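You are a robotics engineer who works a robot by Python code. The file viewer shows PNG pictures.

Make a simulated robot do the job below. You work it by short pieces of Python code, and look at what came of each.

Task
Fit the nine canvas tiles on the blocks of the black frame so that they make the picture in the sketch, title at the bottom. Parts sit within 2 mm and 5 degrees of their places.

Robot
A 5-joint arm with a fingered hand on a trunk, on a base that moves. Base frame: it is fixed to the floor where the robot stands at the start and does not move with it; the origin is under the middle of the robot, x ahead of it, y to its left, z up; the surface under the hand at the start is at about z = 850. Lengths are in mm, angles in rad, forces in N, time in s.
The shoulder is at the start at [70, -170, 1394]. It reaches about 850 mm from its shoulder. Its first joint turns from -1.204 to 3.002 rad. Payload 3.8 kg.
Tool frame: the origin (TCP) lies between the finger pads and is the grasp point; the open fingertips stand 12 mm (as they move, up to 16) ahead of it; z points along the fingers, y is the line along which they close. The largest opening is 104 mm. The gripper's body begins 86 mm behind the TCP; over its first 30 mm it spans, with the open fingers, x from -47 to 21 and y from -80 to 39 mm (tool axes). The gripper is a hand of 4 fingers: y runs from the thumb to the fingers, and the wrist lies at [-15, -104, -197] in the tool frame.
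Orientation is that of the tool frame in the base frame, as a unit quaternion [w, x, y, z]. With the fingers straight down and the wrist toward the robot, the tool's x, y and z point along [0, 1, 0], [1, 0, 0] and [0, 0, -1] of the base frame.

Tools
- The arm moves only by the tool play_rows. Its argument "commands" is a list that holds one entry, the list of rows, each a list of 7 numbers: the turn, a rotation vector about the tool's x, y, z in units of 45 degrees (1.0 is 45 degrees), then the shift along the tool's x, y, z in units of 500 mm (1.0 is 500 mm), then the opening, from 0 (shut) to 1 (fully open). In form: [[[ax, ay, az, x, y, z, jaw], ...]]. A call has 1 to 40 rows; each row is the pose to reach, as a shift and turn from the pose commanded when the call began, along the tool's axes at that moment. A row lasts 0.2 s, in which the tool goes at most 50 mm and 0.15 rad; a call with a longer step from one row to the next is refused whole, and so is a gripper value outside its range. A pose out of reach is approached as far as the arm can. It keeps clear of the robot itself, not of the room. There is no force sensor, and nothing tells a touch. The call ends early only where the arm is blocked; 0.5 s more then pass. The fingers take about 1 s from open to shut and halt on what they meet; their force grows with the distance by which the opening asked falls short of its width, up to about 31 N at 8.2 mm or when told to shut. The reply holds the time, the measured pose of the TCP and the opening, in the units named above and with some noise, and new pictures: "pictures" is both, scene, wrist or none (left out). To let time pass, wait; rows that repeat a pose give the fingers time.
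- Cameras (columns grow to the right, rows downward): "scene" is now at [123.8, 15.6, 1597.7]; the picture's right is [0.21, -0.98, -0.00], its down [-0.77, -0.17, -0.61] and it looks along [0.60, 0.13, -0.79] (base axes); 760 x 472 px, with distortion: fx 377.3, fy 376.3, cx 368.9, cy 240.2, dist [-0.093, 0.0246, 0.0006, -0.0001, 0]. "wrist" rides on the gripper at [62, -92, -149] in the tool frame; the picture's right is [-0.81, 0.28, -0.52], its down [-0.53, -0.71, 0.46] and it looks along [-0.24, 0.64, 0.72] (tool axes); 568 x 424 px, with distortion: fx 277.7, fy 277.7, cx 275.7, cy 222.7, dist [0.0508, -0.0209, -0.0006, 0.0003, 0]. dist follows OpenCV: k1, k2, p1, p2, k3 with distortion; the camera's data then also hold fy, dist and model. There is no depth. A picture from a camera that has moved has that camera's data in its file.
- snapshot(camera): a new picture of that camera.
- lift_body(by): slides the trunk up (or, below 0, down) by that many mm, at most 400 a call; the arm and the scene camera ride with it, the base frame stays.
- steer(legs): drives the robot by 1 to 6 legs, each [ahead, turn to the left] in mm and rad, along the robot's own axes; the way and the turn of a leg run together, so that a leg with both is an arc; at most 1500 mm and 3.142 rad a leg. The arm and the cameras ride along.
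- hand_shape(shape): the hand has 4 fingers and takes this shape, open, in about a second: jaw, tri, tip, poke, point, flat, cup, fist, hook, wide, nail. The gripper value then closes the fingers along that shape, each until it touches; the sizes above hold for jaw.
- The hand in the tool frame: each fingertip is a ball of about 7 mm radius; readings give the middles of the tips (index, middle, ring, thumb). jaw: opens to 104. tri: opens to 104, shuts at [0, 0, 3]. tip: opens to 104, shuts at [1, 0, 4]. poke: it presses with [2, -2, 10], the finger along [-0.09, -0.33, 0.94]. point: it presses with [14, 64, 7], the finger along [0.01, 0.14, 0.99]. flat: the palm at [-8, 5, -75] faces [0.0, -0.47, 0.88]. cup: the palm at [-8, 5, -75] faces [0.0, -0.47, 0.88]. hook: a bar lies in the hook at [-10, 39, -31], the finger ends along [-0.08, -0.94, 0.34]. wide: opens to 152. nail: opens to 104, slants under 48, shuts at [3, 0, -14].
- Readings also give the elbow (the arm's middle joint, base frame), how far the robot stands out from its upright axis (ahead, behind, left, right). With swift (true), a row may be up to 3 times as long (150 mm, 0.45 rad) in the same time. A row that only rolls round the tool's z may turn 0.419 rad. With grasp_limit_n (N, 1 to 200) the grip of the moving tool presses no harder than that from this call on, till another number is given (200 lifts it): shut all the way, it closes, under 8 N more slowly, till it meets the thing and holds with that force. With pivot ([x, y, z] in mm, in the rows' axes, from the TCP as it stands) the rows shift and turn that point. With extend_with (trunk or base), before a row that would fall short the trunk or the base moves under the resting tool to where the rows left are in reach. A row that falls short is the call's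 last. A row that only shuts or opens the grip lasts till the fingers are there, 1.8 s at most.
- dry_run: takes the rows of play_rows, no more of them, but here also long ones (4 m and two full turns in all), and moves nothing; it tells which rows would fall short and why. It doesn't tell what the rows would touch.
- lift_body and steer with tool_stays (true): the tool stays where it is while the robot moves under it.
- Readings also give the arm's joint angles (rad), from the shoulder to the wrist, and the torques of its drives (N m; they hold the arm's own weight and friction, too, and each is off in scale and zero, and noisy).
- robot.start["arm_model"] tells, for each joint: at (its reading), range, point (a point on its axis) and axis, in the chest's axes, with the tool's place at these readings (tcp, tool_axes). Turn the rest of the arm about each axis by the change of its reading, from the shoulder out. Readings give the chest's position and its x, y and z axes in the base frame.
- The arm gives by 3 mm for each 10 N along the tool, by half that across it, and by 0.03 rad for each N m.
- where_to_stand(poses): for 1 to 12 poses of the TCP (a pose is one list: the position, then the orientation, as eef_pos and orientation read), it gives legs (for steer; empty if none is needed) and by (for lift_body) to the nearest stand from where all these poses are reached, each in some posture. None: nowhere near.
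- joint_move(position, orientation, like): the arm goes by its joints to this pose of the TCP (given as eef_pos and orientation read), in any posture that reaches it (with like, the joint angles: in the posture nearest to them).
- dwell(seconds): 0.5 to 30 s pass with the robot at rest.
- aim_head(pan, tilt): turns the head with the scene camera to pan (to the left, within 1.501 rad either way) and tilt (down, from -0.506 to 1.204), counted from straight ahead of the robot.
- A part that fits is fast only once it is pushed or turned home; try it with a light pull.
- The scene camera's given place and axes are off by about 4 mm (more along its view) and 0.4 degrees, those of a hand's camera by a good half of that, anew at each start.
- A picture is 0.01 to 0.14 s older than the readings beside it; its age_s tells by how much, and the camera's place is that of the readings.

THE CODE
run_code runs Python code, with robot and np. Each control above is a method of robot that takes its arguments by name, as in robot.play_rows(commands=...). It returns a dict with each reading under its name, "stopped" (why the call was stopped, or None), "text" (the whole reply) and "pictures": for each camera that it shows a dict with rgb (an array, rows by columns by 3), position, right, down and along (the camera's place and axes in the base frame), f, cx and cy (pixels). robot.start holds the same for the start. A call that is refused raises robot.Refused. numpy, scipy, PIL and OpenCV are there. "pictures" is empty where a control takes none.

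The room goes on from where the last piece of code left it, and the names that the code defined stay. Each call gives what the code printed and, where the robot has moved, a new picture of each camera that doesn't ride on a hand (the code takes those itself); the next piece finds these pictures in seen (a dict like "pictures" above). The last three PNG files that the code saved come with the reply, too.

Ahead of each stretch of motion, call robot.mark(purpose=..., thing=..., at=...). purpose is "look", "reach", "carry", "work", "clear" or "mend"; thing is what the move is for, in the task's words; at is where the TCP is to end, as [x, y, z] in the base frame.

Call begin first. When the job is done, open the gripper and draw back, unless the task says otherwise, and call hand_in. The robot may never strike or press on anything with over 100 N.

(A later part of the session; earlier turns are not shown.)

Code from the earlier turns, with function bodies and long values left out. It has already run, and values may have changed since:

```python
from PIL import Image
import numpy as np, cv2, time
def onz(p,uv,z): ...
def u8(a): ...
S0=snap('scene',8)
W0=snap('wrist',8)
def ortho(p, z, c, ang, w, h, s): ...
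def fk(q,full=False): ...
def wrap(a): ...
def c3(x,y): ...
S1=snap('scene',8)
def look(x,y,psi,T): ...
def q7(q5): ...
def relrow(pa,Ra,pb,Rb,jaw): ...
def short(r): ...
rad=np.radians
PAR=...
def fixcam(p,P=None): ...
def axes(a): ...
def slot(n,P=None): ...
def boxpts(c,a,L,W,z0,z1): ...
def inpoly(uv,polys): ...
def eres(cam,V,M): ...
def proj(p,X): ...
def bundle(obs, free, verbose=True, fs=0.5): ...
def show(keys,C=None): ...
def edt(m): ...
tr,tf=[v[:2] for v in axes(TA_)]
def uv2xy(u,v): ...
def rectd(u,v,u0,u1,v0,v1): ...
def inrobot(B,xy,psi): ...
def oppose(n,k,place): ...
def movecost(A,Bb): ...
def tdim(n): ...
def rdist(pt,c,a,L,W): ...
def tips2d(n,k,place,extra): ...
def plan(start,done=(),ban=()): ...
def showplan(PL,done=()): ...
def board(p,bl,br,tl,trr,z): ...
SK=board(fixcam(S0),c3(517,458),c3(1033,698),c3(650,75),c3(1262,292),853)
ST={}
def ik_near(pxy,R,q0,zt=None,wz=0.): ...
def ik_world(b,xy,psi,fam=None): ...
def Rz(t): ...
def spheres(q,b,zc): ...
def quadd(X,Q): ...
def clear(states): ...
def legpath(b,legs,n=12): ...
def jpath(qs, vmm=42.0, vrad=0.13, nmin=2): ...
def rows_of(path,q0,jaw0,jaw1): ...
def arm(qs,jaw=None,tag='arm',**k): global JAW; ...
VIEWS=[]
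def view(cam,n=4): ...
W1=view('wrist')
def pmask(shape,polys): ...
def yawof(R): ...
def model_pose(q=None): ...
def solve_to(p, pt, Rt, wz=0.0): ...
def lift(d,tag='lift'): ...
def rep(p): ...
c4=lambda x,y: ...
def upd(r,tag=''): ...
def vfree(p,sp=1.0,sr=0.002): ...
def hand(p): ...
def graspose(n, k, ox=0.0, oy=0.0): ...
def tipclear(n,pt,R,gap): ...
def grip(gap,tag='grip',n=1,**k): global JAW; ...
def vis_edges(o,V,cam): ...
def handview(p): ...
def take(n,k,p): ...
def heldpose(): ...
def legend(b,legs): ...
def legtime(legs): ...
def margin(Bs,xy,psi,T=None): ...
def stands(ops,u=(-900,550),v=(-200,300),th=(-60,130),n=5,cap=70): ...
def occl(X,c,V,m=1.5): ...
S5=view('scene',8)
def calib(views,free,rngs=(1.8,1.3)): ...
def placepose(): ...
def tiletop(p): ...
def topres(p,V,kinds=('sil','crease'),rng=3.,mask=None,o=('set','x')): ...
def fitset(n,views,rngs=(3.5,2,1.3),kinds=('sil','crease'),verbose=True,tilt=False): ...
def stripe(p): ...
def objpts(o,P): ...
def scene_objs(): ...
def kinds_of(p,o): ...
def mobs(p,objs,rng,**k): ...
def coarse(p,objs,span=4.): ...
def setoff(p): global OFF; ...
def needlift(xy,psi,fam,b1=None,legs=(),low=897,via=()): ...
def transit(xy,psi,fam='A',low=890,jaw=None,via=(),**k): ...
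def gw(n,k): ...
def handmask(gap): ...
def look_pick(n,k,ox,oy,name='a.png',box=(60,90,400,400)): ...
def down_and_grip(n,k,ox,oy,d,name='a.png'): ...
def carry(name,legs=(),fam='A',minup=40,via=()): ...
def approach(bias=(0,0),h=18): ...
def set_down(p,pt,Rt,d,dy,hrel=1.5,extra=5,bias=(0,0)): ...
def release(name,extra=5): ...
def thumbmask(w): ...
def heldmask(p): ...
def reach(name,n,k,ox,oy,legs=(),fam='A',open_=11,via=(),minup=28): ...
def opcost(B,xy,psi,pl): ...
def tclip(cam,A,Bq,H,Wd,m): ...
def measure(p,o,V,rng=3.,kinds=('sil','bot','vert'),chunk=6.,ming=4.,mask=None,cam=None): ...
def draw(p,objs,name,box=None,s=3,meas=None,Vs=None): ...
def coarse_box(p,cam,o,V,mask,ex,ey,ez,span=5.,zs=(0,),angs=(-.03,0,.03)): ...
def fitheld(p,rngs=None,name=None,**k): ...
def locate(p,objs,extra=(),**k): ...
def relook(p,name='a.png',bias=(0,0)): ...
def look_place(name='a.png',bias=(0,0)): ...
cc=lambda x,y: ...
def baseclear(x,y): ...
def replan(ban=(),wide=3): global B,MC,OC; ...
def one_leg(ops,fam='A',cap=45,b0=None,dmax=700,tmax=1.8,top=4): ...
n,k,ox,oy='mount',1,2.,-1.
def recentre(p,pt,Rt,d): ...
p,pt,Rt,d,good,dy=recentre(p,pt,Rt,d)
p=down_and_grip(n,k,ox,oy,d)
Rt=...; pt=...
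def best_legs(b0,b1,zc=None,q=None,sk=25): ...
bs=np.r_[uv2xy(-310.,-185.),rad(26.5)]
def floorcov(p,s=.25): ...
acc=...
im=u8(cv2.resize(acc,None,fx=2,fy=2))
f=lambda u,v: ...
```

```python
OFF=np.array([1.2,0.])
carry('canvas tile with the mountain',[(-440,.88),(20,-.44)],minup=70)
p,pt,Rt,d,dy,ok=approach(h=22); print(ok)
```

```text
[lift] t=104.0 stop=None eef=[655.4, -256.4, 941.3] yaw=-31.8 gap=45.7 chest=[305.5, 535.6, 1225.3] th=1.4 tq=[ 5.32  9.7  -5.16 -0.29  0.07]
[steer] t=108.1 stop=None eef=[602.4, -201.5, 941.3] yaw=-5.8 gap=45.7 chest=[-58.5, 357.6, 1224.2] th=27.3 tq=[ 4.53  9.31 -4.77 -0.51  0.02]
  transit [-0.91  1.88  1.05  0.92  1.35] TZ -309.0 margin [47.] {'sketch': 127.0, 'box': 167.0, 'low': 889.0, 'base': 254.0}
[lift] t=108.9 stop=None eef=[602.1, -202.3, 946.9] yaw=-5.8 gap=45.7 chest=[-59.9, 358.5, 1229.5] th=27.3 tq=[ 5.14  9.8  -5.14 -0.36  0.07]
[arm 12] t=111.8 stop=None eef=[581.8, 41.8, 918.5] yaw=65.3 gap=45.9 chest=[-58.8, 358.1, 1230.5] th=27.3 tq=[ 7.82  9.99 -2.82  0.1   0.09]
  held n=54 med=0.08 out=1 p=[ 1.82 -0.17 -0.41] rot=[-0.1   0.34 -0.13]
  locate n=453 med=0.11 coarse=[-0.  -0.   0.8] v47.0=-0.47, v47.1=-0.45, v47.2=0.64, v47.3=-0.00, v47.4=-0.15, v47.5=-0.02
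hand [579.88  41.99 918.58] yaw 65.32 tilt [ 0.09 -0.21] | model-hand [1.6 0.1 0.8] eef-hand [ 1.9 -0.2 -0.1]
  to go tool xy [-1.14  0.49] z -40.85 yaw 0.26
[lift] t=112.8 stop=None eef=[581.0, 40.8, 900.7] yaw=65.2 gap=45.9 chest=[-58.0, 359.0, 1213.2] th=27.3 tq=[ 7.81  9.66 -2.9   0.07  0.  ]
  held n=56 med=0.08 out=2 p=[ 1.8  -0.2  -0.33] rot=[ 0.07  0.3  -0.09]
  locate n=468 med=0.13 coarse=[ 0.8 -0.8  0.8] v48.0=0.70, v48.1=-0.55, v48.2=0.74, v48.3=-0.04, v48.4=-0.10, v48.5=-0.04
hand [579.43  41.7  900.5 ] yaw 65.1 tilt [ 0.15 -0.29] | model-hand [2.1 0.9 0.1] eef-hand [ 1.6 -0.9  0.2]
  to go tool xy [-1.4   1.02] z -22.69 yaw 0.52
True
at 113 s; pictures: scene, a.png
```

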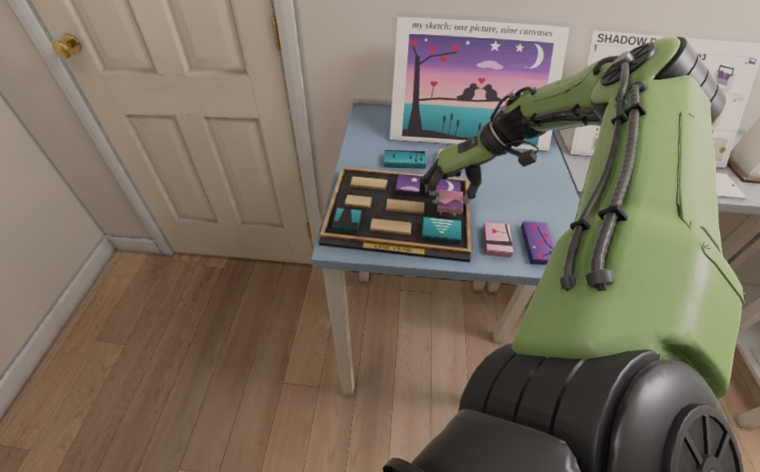

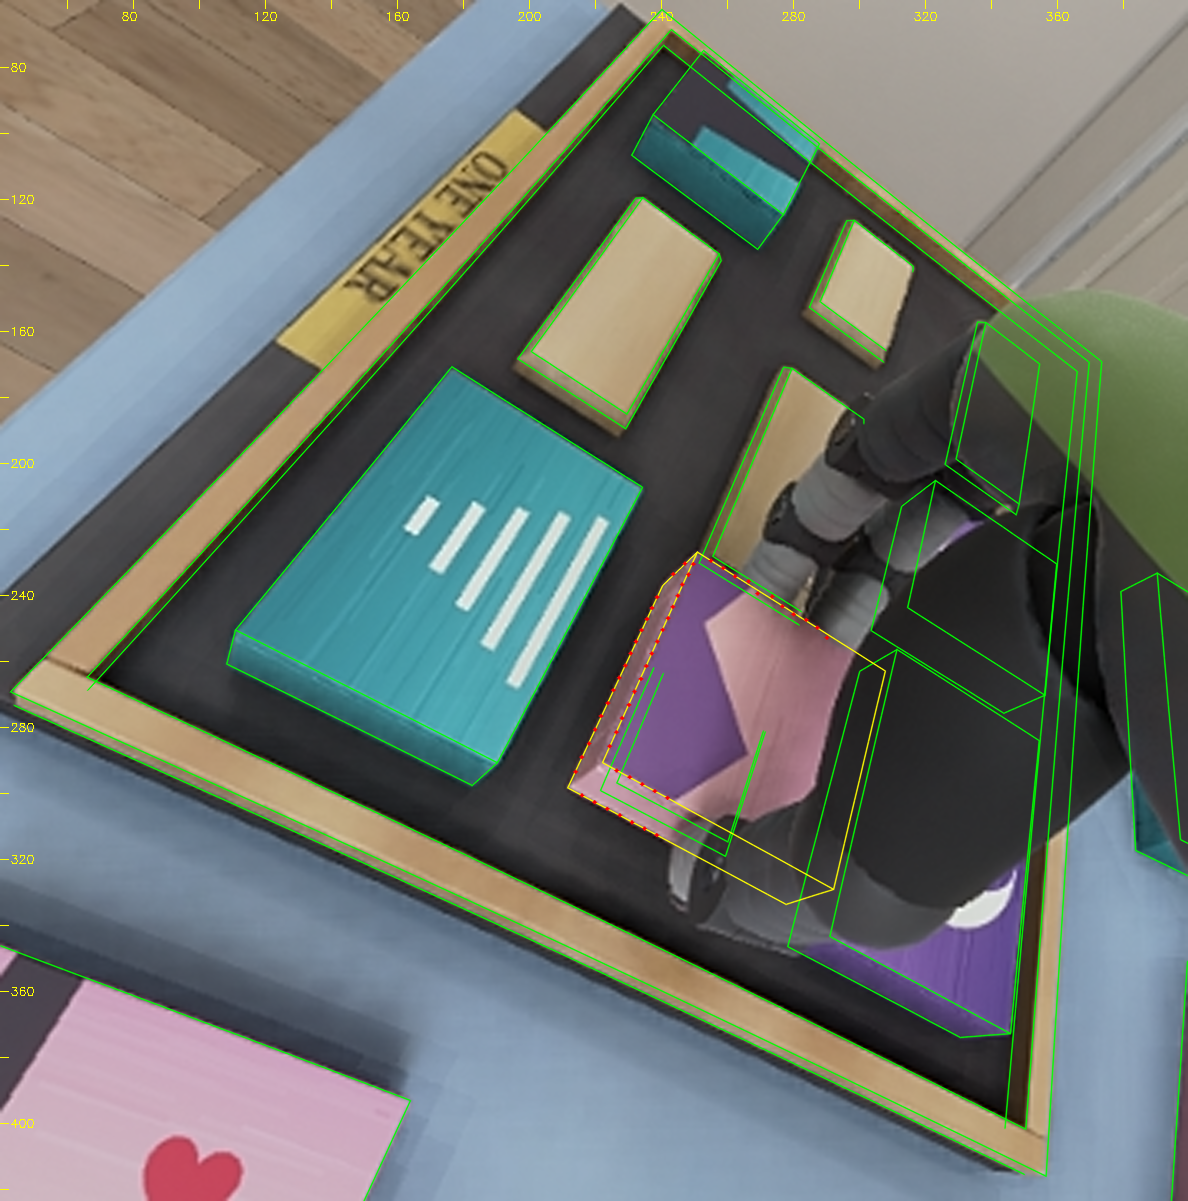

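```python
p,pt,Rt,d,dy,ok=set_down(p,pt,Rt,d,dy,hrel=2)
if ok: p=release('canvas tile with the mountain',extra=4)
```

```text
[arm 2] t=113.4 stop=None eef=[583.2, 41.9, 905.6] yaw=65.6 gap=45.9 chest=[-57.7, 358.7, 1213.2] th=27.3 tq=[ 8.35 10.33 -2.99  0.25  0.12]
[lift] t=114.4 stop=None eef=[582.9, 41.4, 880.6] yaw=65.7 gap=45.6 chest=[-59.2, 358.7, 1184.8] th=27.3 tq=[ 8.54 10.08 -3.03 -0.05 -0.07]
  held n=49 med=0.13 out=5 p=[ 1.95 -0.25 -0.46] rot=[-0.    0.47 -1.57]
  locate n=517 med=0.14 coarse=[-0.8 -0.8 -0. ] v49.0=-0.72, v49.1=-0.57, v49.2=-0.56, v49.3=-0.05, v49.4=-0.04, v49.5=0.00
hand [581.33  41.9  879.97] yaw 65.66 tilt [0.14 0.28] | model-hand [1.6 0.8 0.5] eef-hand [ 1.6 -0.5  0.6]
  to go tool xy [0.05 0.02] z -2.28 yaw -1.52
   tile du,dv,dz 0.04 0.13 2.28
[open] t=115.7 stop=None eef=[582.8, 41.1, 880.1] yaw=65.7 gap=54.5 chest=[-58.9, 358.4, 1184.9] th=27.3 tq=[ 7.93 10.18 -2.78  0.1   0.06]
   tips [[8.7, 33.7, 3.9], [-8.2, 34.9, 4.5], [-25.1, -6.9, -56.8], [-0.3, -35.2, 3.4]]
  locate n=514 med=0.15 coarse=[-0.8 -0.8 -0. ] v50.0=-0.70, v50.1=-0.52, v50.2=-0.55, v50.3=-0.04, v50.4=-0.04, v50.5=0.01
  set n=49 med=0.07 mount.du=0.47±0.28, mount.dv=-0.19±0.13, mount.dz=-0.40±0.47, mount.da=1.18±0.0053
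at 116 s; pictures: scene, b.png, c.png
```

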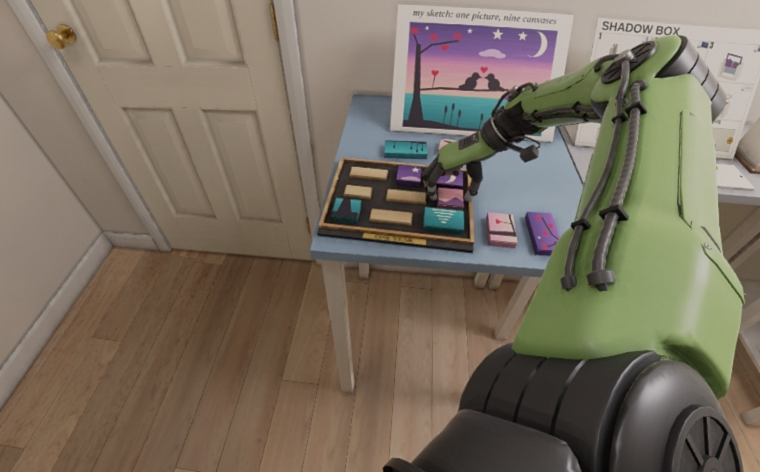

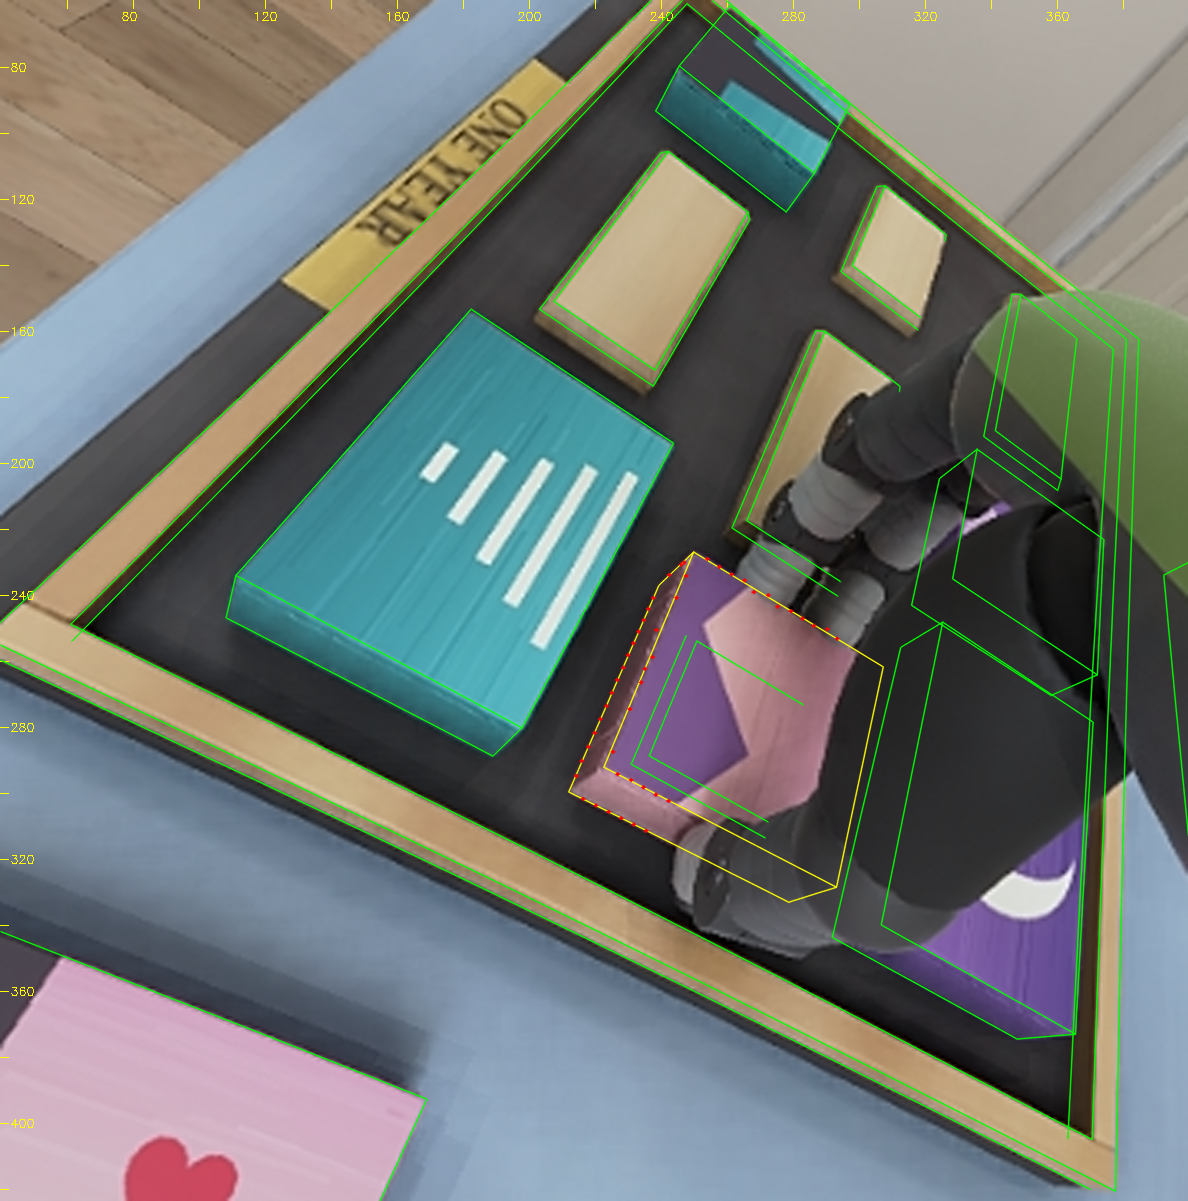

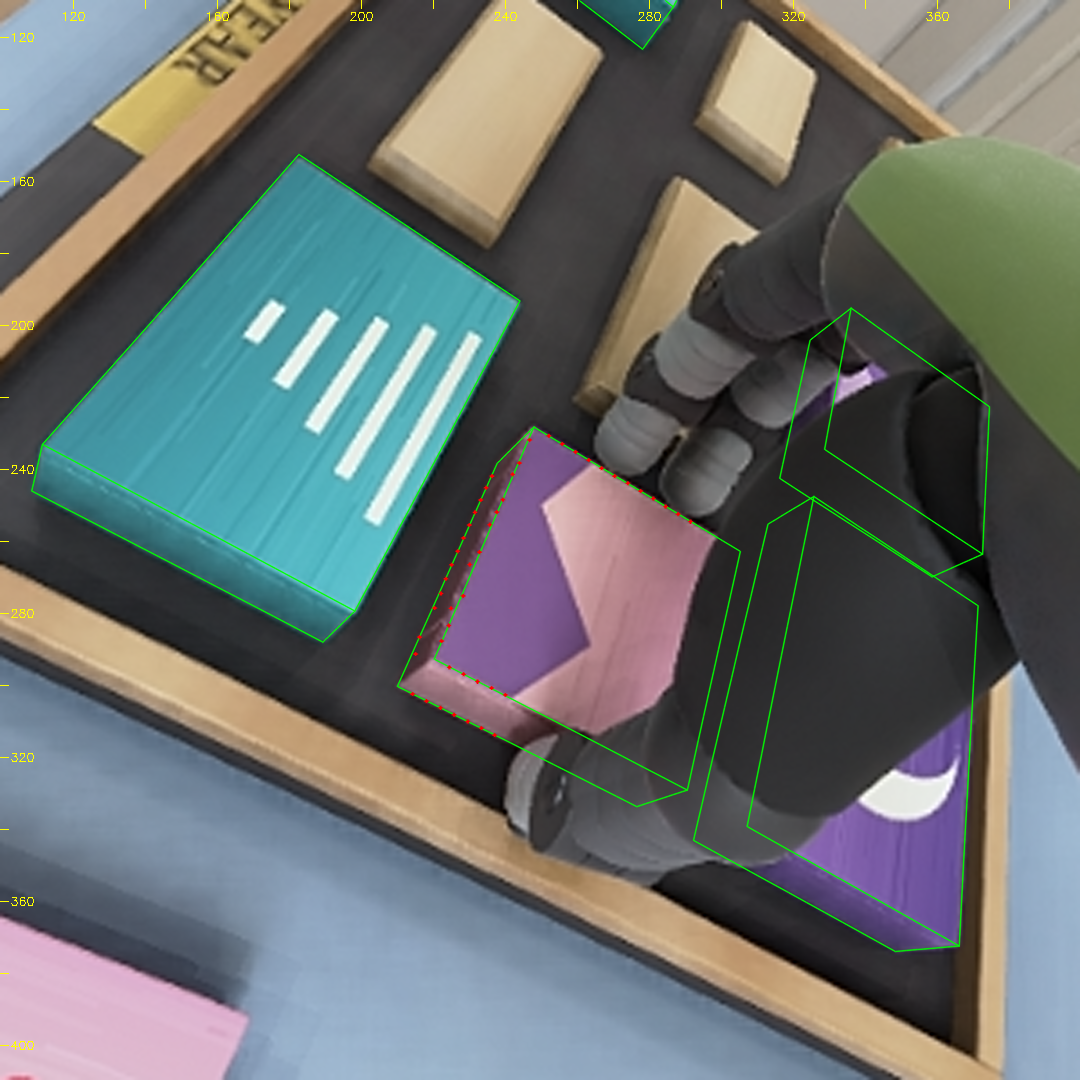

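```python
n,k,ox,oy='hearts',0,1.,-1.
print(tipclear(n,*graspose(n,k,ox,oy),62))
p,pt,Rt,d,good,dy=reach('canvas tile with the branch of hearts',n,k,ox,oy,open_=12)
```

```text
({'trunk': 11.2}, 91.0)
[lift] t=117.6 stop=None eef=[583.2, 41.5, 995.1] yaw=65.6 gap=54.5 chest=[-58.8, 358.5, 1299.5] th=27.3 tq=[ 8.67 10.87 -3.16  0.24  0.02]
  transit [-1.06  1.58  0.81  1.19  0.94] TZ -382.0 margin [41.] {'sketch': 242.0, 'box': 318.0, 'low': 896.0, 'base': 255.0}
[arm 7] t=119.5 stop=None eef=[453.3, -103.0, 919.4] yaw=70.5 gap=62.1 chest=[-59.0, 358.9, 1299.6] th=27.3 tq=[ 2.31  9.24 -2.82  0.25  0.08]
  locate n=157 med=0.14 coarse=[ 0.8 -0.8  1.6] v51.0=-0.09, v51.1=-0.44, v51.2=0.84, v51.3=0.10, v51.4=0.01, v51.5=-0.12, hearts.x=448.56, hearts.y=-103.25, hearts.a=70.13
hand [ 451.14 -102.66  919.03] yaw 70.42 tilt [-0.44  0.23] | model-hand [1.  0.5 1.1] eef-hand [ 2.2 -0.3  0.4]
  tile edges 37/37 moved [-1.51  0.23] to go tool xy [ 1.23 -0.43] z -51.57 yaw -0.29
at 119 s; pictures: scene, a.png
```

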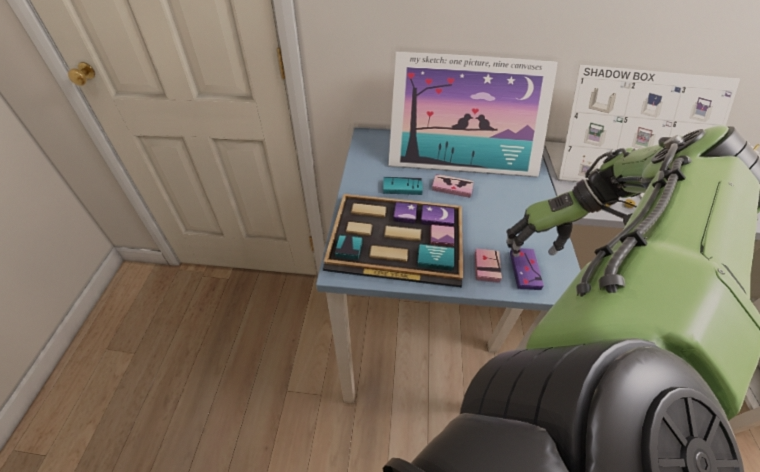

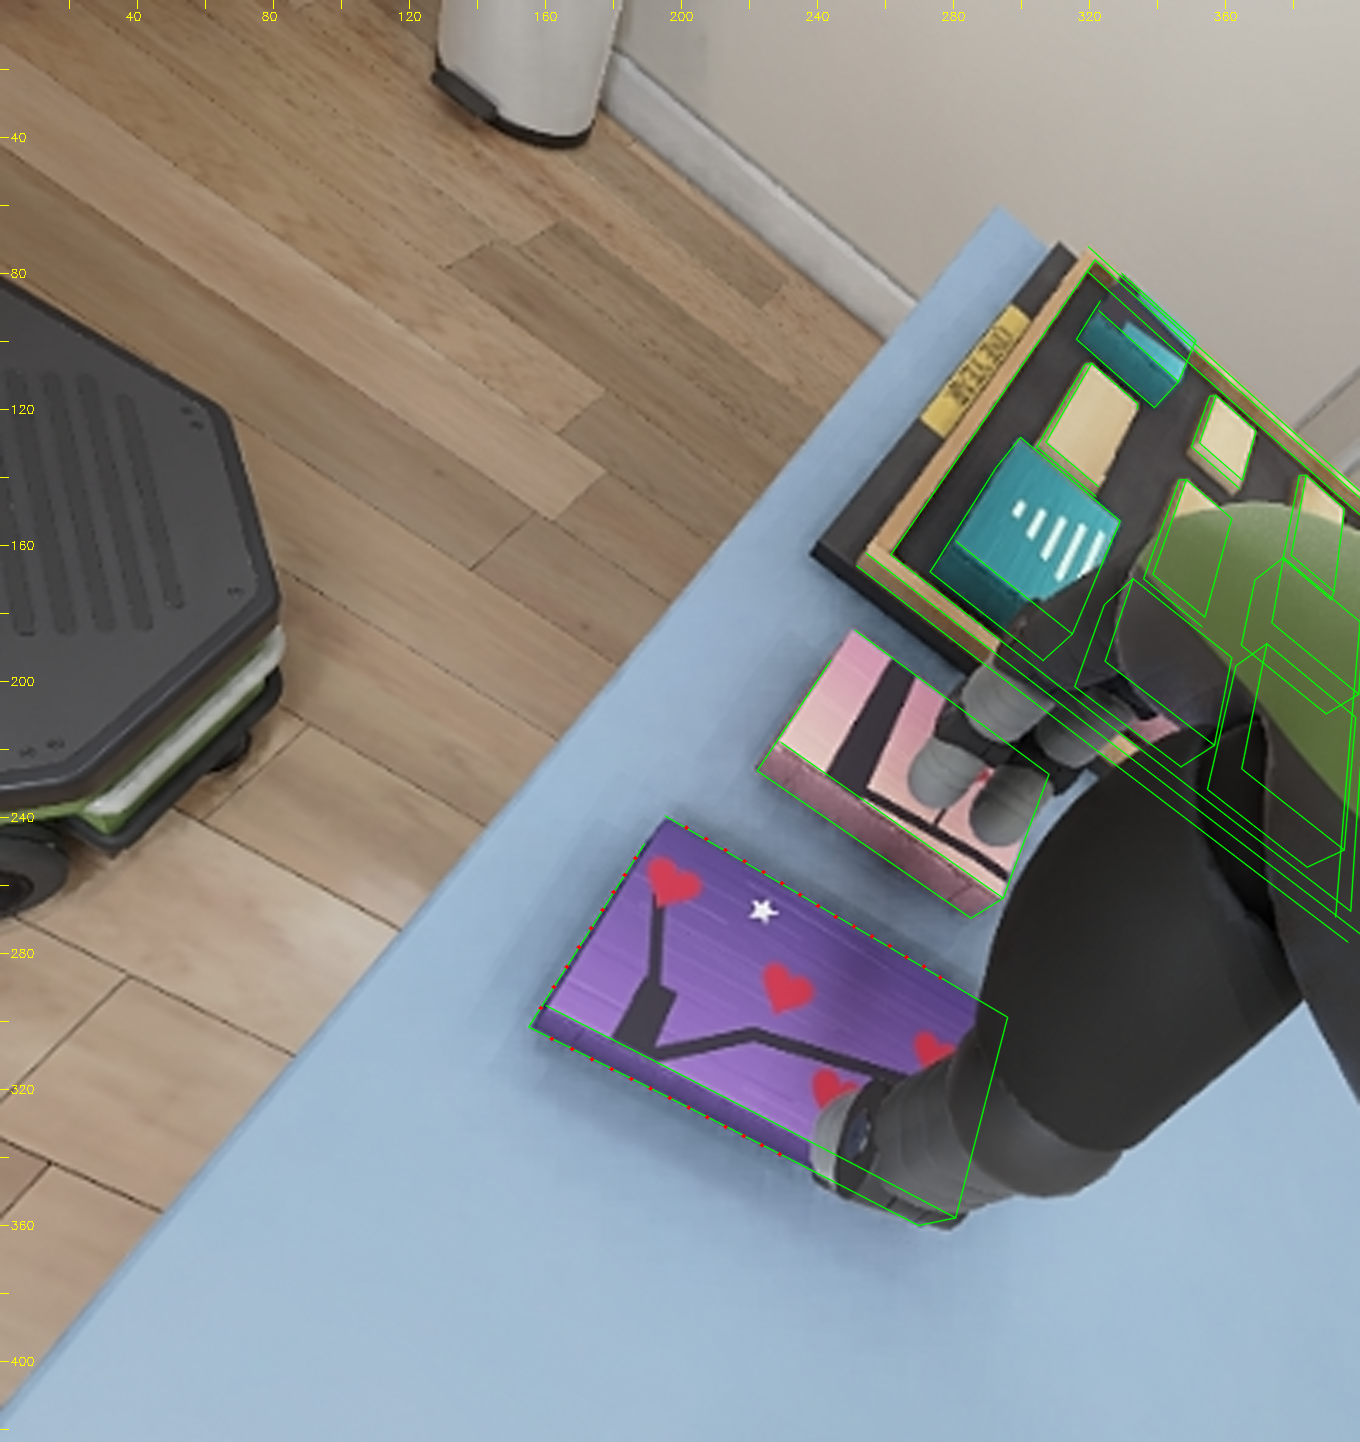

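```python
p=down_and_grip(n,k,ox,oy,d)
if p:
    p2=view('wrist'); fitheld(p2,name='b.png')
    pt,Rt=placepose(); bs=stands([(pt[:2],yawof(Rt)),oppose('birds',2,0)],cap=55,u=(-900,-500))
    print(best_legs(ST['b'],bs,zc=ST['pc'][2]+60,sk=45))
    q=ik_world(bs,*oppose('birds',2,0),'A'); print(clear([(q,bs,868-fk(q)[0][2])]))
```

```text
[lift] t=120.7 stop=None eef=[452.1, -103.0, 868.6] yaw=70.5 gap=62.1 chest=[-59.3, 358.1, 1250.5] th=27.3 tq=[ 2.29  8.32 -2.89  0.28  0.02]
  locate n=193 med=0.13 coarse=[ 1.6 -0.8  0.8] v52.0=1.14, v52.1=-0.92, v52.2=0.41, v52.3=0.04, v52.4=0.05, v52.5=-0.13, hearts.x=450.04, hearts.y=-103.77, hearts.a=70.07
hand [ 451.45 -102.31  869.07] yaw 70.33 tilt [-0.26 -0.12] | model-hand [ 1.3 -0.3  0.3] eef-hand [ 0.6 -0.7 -0.5]
  tile edges 29/29 moved [ 1.48 -0.52] to go tool xy [-0.17 -0.85] z -1.62 yaw -0.26
[grip] t=122.0 stop=None eef=[451.9, -103.1, 868.1] yaw=70.5 gap=43.3 chest=[-59.0, 357.9, 1250.5] th=27.3 tq=[ 2.9   8.8  -3.02  0.4   0.06]
   tips [[8.5, 30.6, 4.4], [-7.2, 30.3, 3.3], [-25.2, -6.8, -58.9], [0.3, -31.0, 3.6]]
  coarse held jump [1.4 1.4 0.  0. ]
  held n=64 med=0.06 out=1 p=[2.17 0.18 0.49] rot=[-0.3   0.09 -0.79]
  u,v,th=(-780,220,-20) margins [65. 69.] 6.4
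  u,v,th=(-750,190,-18) margins [58. 57.] 6.4
  u,v,th=(-765,205,-18) margins [64. 59.] 6.4
  u,v,th=(-750,190,-14) margins [61. 51.] 6.4
  u,v,th=(-765,205,-16) margins [59. 56.] 6.4
([[440.0, 0.26], [200.5, -1.086]], {'sketch': 53.0, 'box': 315.0, 'low': 907.0, 'base': 15.0}, np.float64(6.0), np.float64(-185.0))
{'sketch': np.float64(22.0), 'box': np.float64(257.0), 'low': np.float64(846.0), 'base': 17.0}
at 122 s; pictures: scene, a.png, b.png
```

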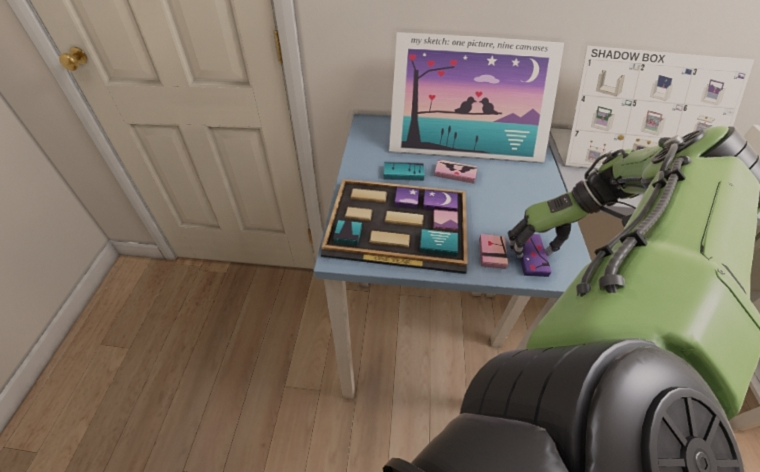

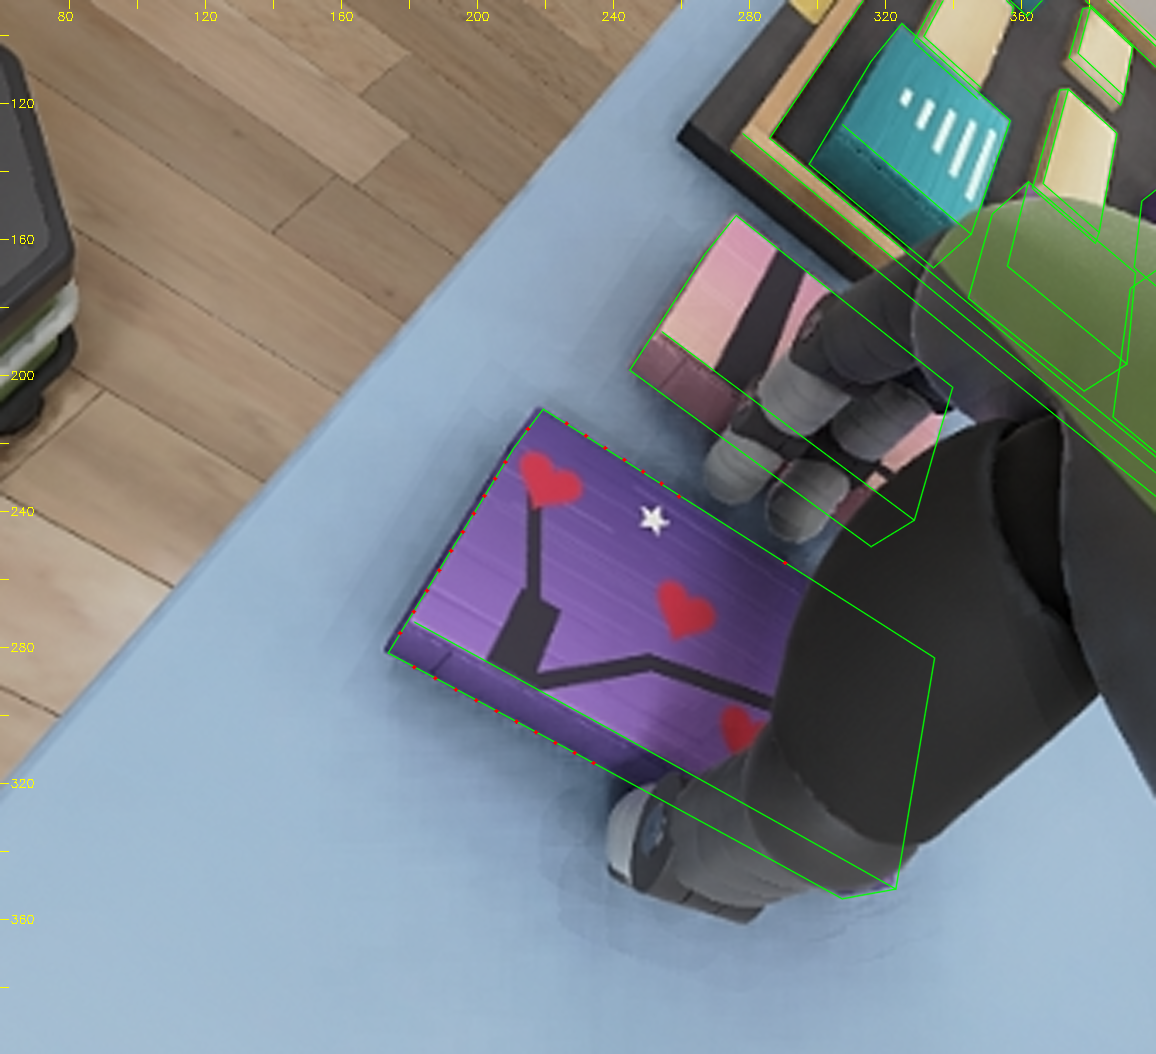

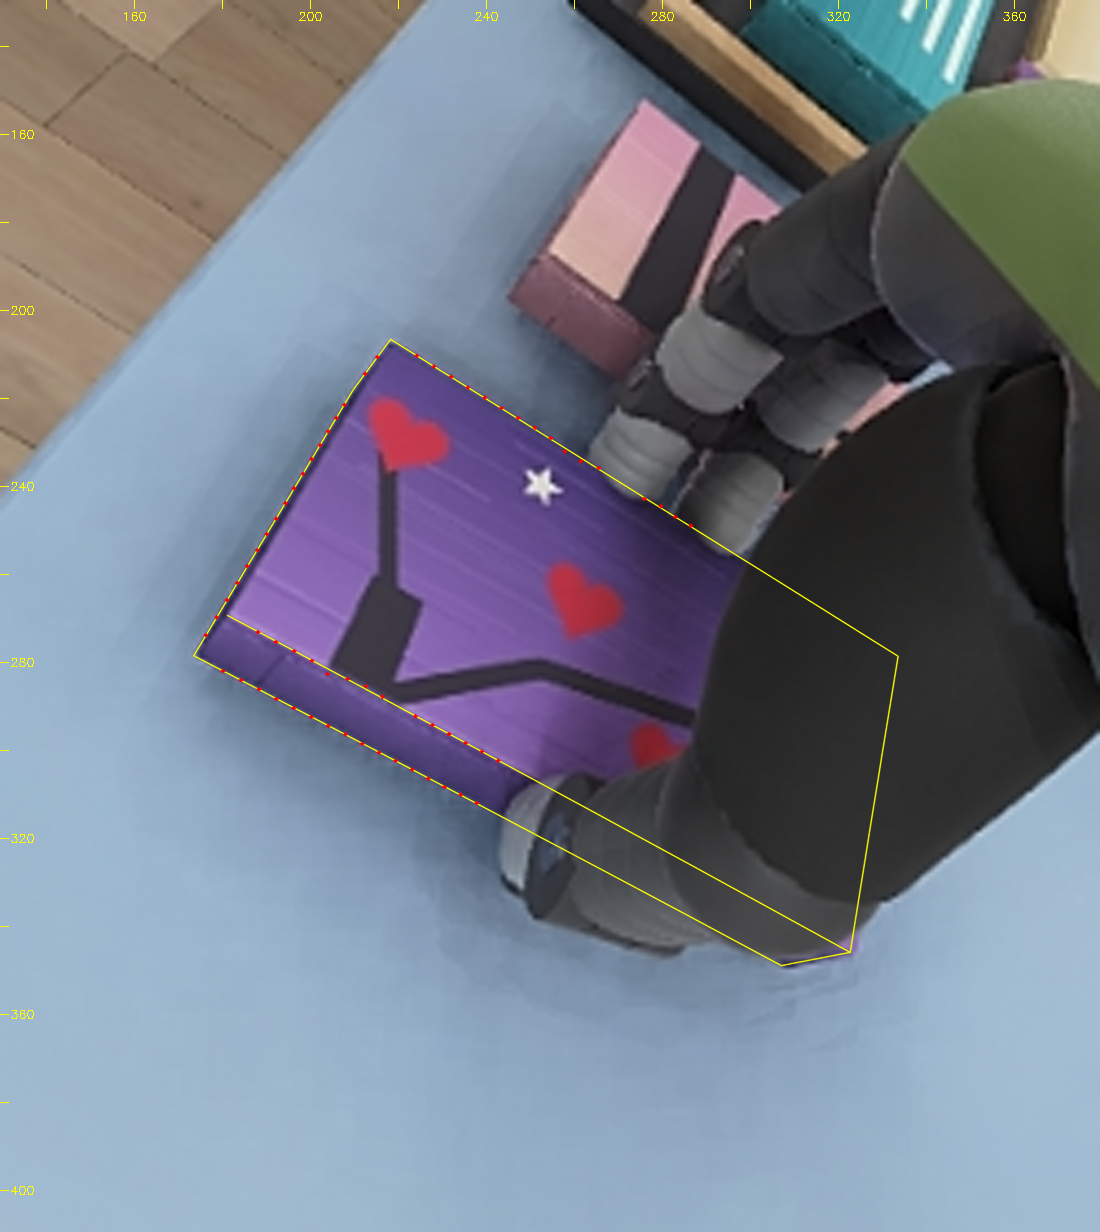

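```python
carry('canvas tile with the branch of hearts',[(440,.26),(200.5,-1.086)],minup=60)
p,pt,Rt,d,dy,ok=approach(h=22); print(ok)
```

```text
[lift] t=123.9 stop=None eef=[452.9, -102.8, 982.0] yaw=70.5 gap=45.5 chest=[-59.2, 357.4, 1363.7] th=27.3 tq=[ 3.43  9.48 -3.56  0.45  0.12]
[steer] t=129.9 stop=None eef=[497.1, -43.9, 983.1] yaw=23.2 gap=44.6 chest=[492.2, 643.6, 1362.2] th=-20.2 tq=[ 3.29  9.44 -3.43  0.44  0.08]
  transit [-0.93  1.73  2.18 -0.66  1.79] TZ -402.0 margin [62.] {'sketch': 147.0, 'box': 330.0, 'low': 894.0, 'base': 14.0}
[arm 11] t=132.6 stop=None eef=[710.7, 178.6, 961.1] yaw=-24.5 gap=45.3 chest=[491.8, 643.7, 1362.1] th=-20.2 tq=[ 6.67  7.99  1.83 -0.21  0.03]
  held n=65 med=0.07 out=2 p=[ 1.6  -0.72  1.12] rot=[-0.24 -0.11 -0.24]
  locate n=227 med=0.11 coarse=[-0.8 -0.8  0.8] v54.0=-1.02, v54.1=-0.20, v54.2=0.19, v54.3=-0.08, v54.4=0.04, v54.5=0.10
hand [708.51 178.8  960.26] yaw -24.5 tilt [ 0.33 -0.02] | model-hand [ 3.1  0.2 -0.3] eef-hand [ 2.2 -0.2  0.8]
  to go tool xy [1.35 2.68] z -81.0 yaw 0.57
[lift] t=133.9 stop=None eef=[712.0, 179.2, 902.4] yaw=-24.2 gap=45.3 chest=[491.9, 643.6, 1304.9] th=-20.2 tq=[ 5.9   7.02  1.22 -0.08  0.02]
  held n=69 med=0.05 out=1 p=[ 1.65 -0.87  0.88] rot=[-0.07  0.06 -0.36]
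  locate n=219 med=0.15 coarse=[-0.8 -0.   0.8] v55.0=-0.83, v55.1=0.52, v55.2=0.08, v55.3=-0.08, v55.4=-0.01, v55.5=0.01
hand [708.95 178.84 902.23] yaw -24.34 tilt [0.13 0.11] | model-hand [3.1 0.3 0.6] eef-hand [3.1 0.4 0.2]
  to go tool xy [1.05 2.47] z -23.21 yaw 0.29
True
at 134 s; pictures: scene, a.png
```

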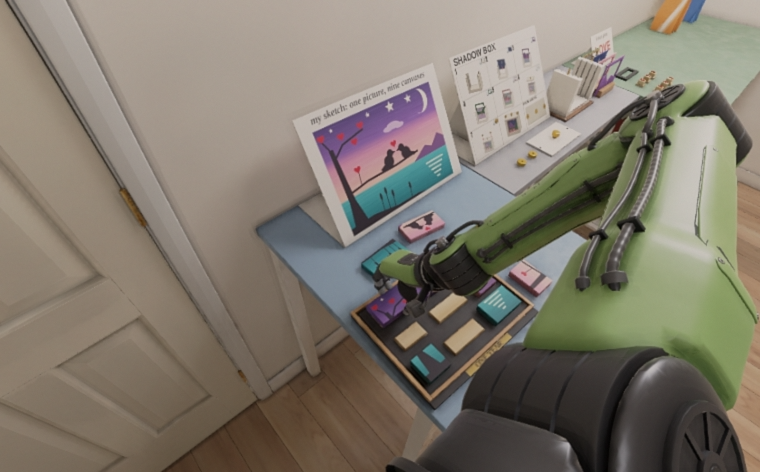

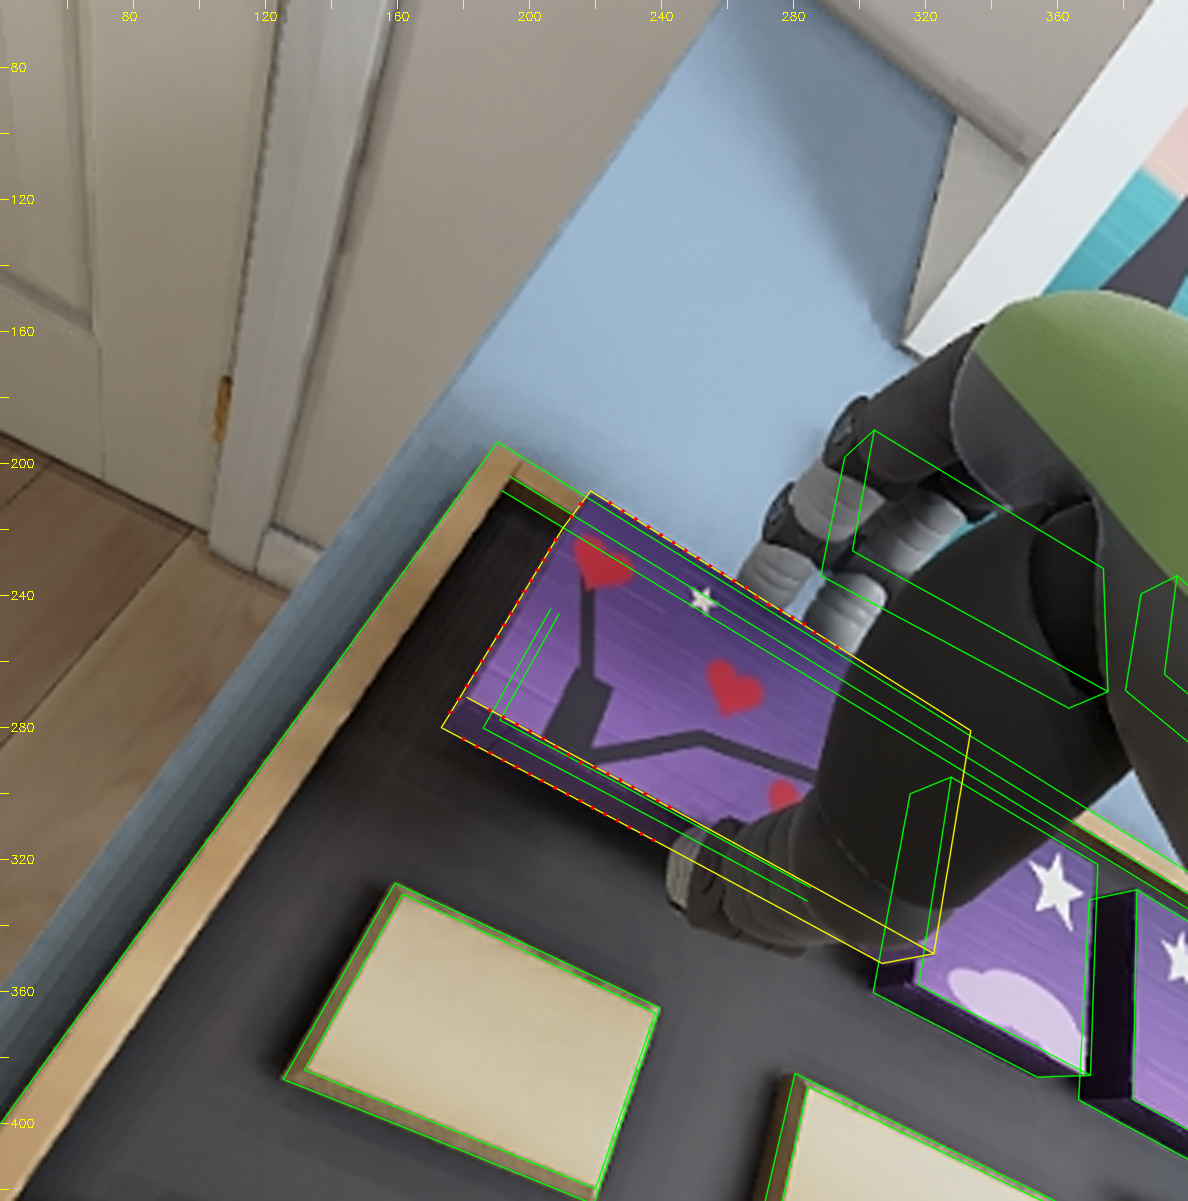

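```python
p['hmask']=p['mask']; fitset('cloud',[p],rngs=(2,1.3)); 
p,pt,Rt,d,dy,ok=relook(p,None)
p,pt,Rt,d,dy,ok=set_down(p,pt,Rt,d,dy,hrel=1.5)
if ok: p=release('canvas tile with the branch of hearts',extra=5)
```

```text
set n=27 med=0.10 cloud.du=-0.17±2.4, cloud.dv=-0.44±0.94, cloud.dz=-0.92±2.4, cloud.da=-0.08±0.0066
  held n=69 med=0.05 out=1 p=[ 1.65 -0.87  0.88] rot=[-0.07  0.06 -0.36]
  locate n=223 med=0.13 coarse=[-0.8 -0.  -0. ] v55.0=-0.83, v55.1=0.53, v55.2=0.05, v55.3=-0.08, v55.4=-0.01, v55.5=0.01
hand [708.94 178.84 902.2 ] yaw -24.35 tilt [0.14 0.11] | model-hand [3.1 0.3 0.6] eef-hand [3.1 0.4 0.2]
  to go tool xy [1.06 2.48] z -23.18 yaw 0.3
[arm 2] t=134.8 stop=None eef=[713.0, 179.2, 903.7] yaw=-24.2 gap=45.3 chest=[492.0, 643.4, 1304.9] th=-20.2 tq=[ 5.51  7.51  1.44 -0.17 -0.01]
[lift] t=135.8 stop=None eef=[714.1, 180.1, 880.6] yaw=-24.3 gap=45.4 chest=[492.3, 644.7, 1281.1] th=-20.2 tq=[ 5.57  6.57  1.19 -0.05 -0.03]
  held n=62 med=0.07 out=0 p=[ 1.53 -0.85  0.9 ] rot=[-0.16  0.05 -0.27]
  locate n=177 med=0.12 coarse=[-0.8 -0.   1.6] v56.0=-0.55, v56.1=-0.10, v56.2=0.99, v56.3=-0.08, v56.4=-0.04, v56.5=0.02
hand [711.73 178.81 880.24] yaw -24.32 tilt [-0.26 -0.13] | model-hand [3.4 0.5 0.9] eef-hand [2.4 1.3 0.4]
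  to go tool xy [ 0.05 -0.11] z -1.19 yaw 0.36
   tile du,dv,dz 0.02 0.05 1.19
[open] t=137.1 stop=None eef=[713.9, 179.9, 880.4] yaw=-24.3 gap=56.0 chest=[492.3, 644.4, 1281.1] th=-20.2 tq=[ 6.02  7.09  1.71 -0.17  0.01]
   tips [[8.8, 35.3, 4.3], [-8.9, 34.7, 4.2], [-25.3, -5.7, -57.6], [-0.2, -37.1, 3.1]]
  locate n=178 med=0.12 coarse=[-0.8 -0.   1.6] v57.0=-0.70, v57.1=-0.12, v57.2=0.99, v57.3=-0.08, v57.4=-0.04, v57.5=0.02
  set n=61 med=0.07 hearts.du=0.32±0.11, hearts.dv=-0.22±0.21, hearts.dz=-0.66±0.33, hearts.da=-0.02±0.0033
at 137 s; pictures: scene, b.png, c.png
```

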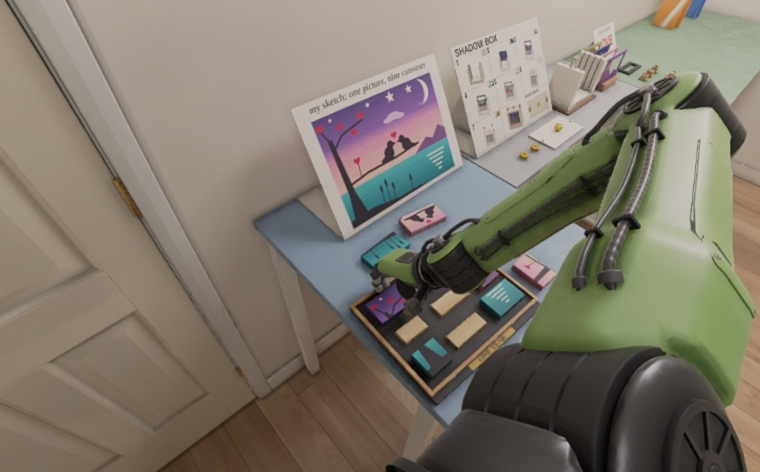

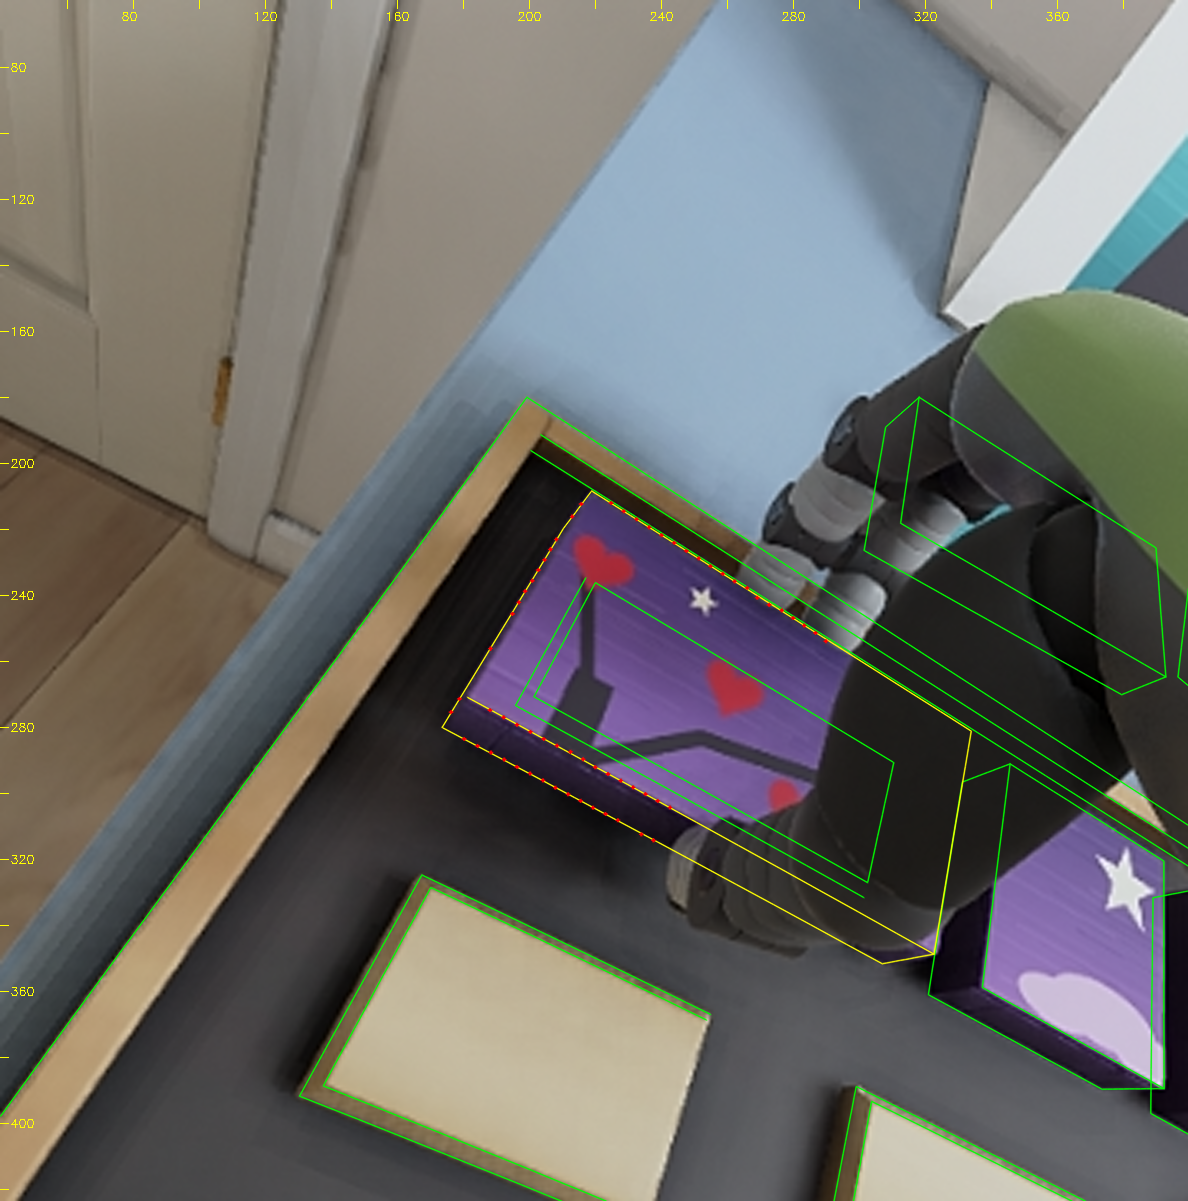

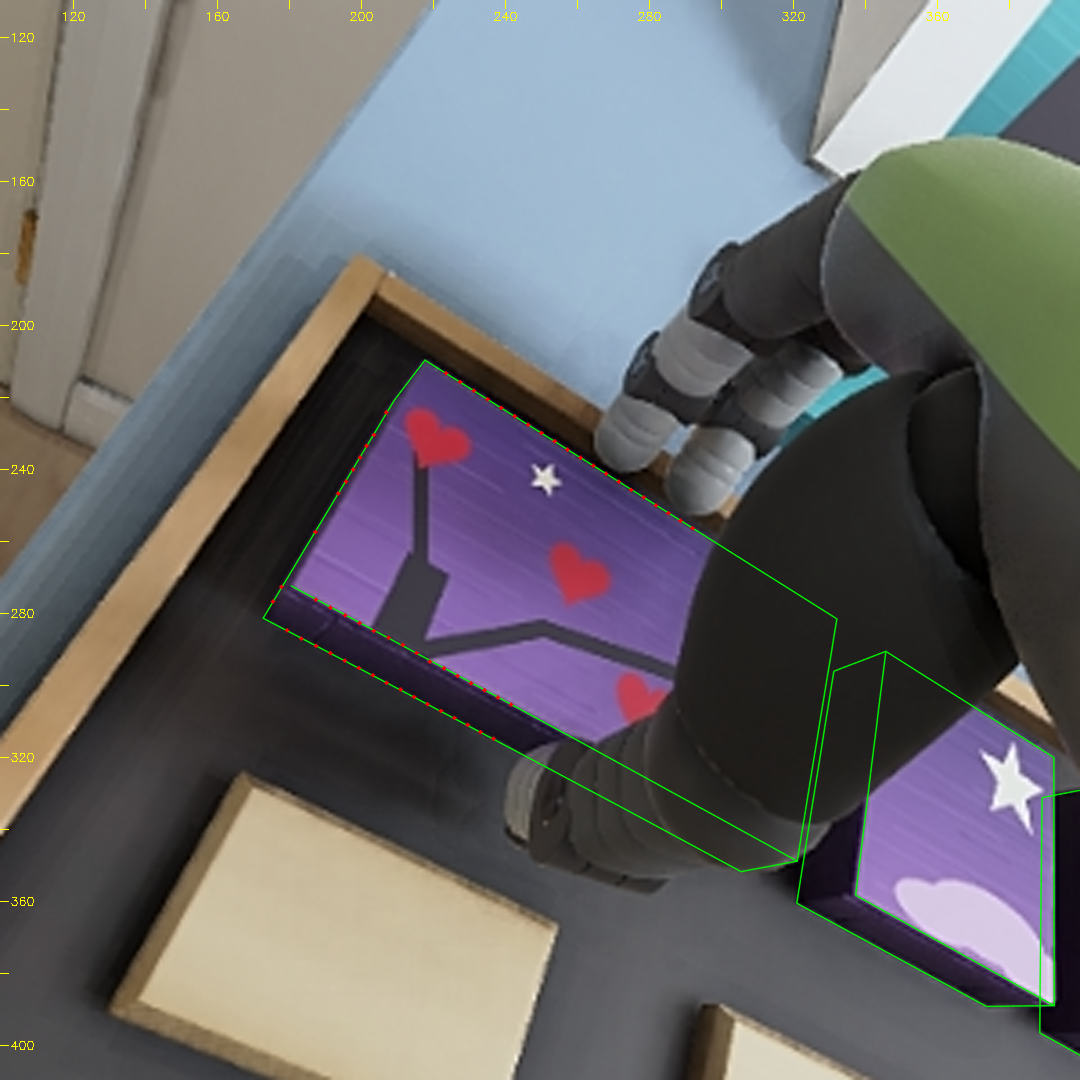

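```python
Sx=view('scene',6)
print(onz(fixcam(p),[(100+812/3.6-.5,110+160/3.6-.5)],PAR['zt']).round(0), onz(fixcam(VIEWS[42]),[(241.3,252.4)],PAR['zt']).round(0))
for pv,uvs in((Sx,SK),(S5,SK)): print(proj(fixcam(pv),SK).round(1).tolist())
im=draw(Sx,[],None,(270,40,480,250),5)
for u in proj(fixcam(Sx),SK): cv2.circle(im,(int((u[0]-270+.5)*5),int((u[1]-40+.5)*5)),5,(255,0,0),1)
Image.fromarray(im).save('a.png')
n,k,ox,oy='birds',2,1.,-.5
pt,Rt=graspose(n,k,ox,oy); print(tipclear(n,pt,Rt,62)); q=ik_world(ST['b'],pt[:2],yawof(Rt),'A'); S_=spheres(q,ST['b'],868-fk(q)[0][2]); print((quadd(S_[:,:3],SK)-S_[:,3]).round(0))
```

```text
[[885.  72. 851.]] [[ 730. -316.  851.]]
[[344.3, 240.0], [462.3, 165.0], [434.7, 53.8], [290.9, 109.6]]
[[259.9, 244.5], [391.4, 178.2], [360.5, 72.9], [205.4, 125.9]]
({}, 39.2)
[ 22.  28. 110.  23.  28.  55. 121. 183. 206.  58.  75. 261. 325. 390.
 454.]
at 137 s; pictures: a.png
```

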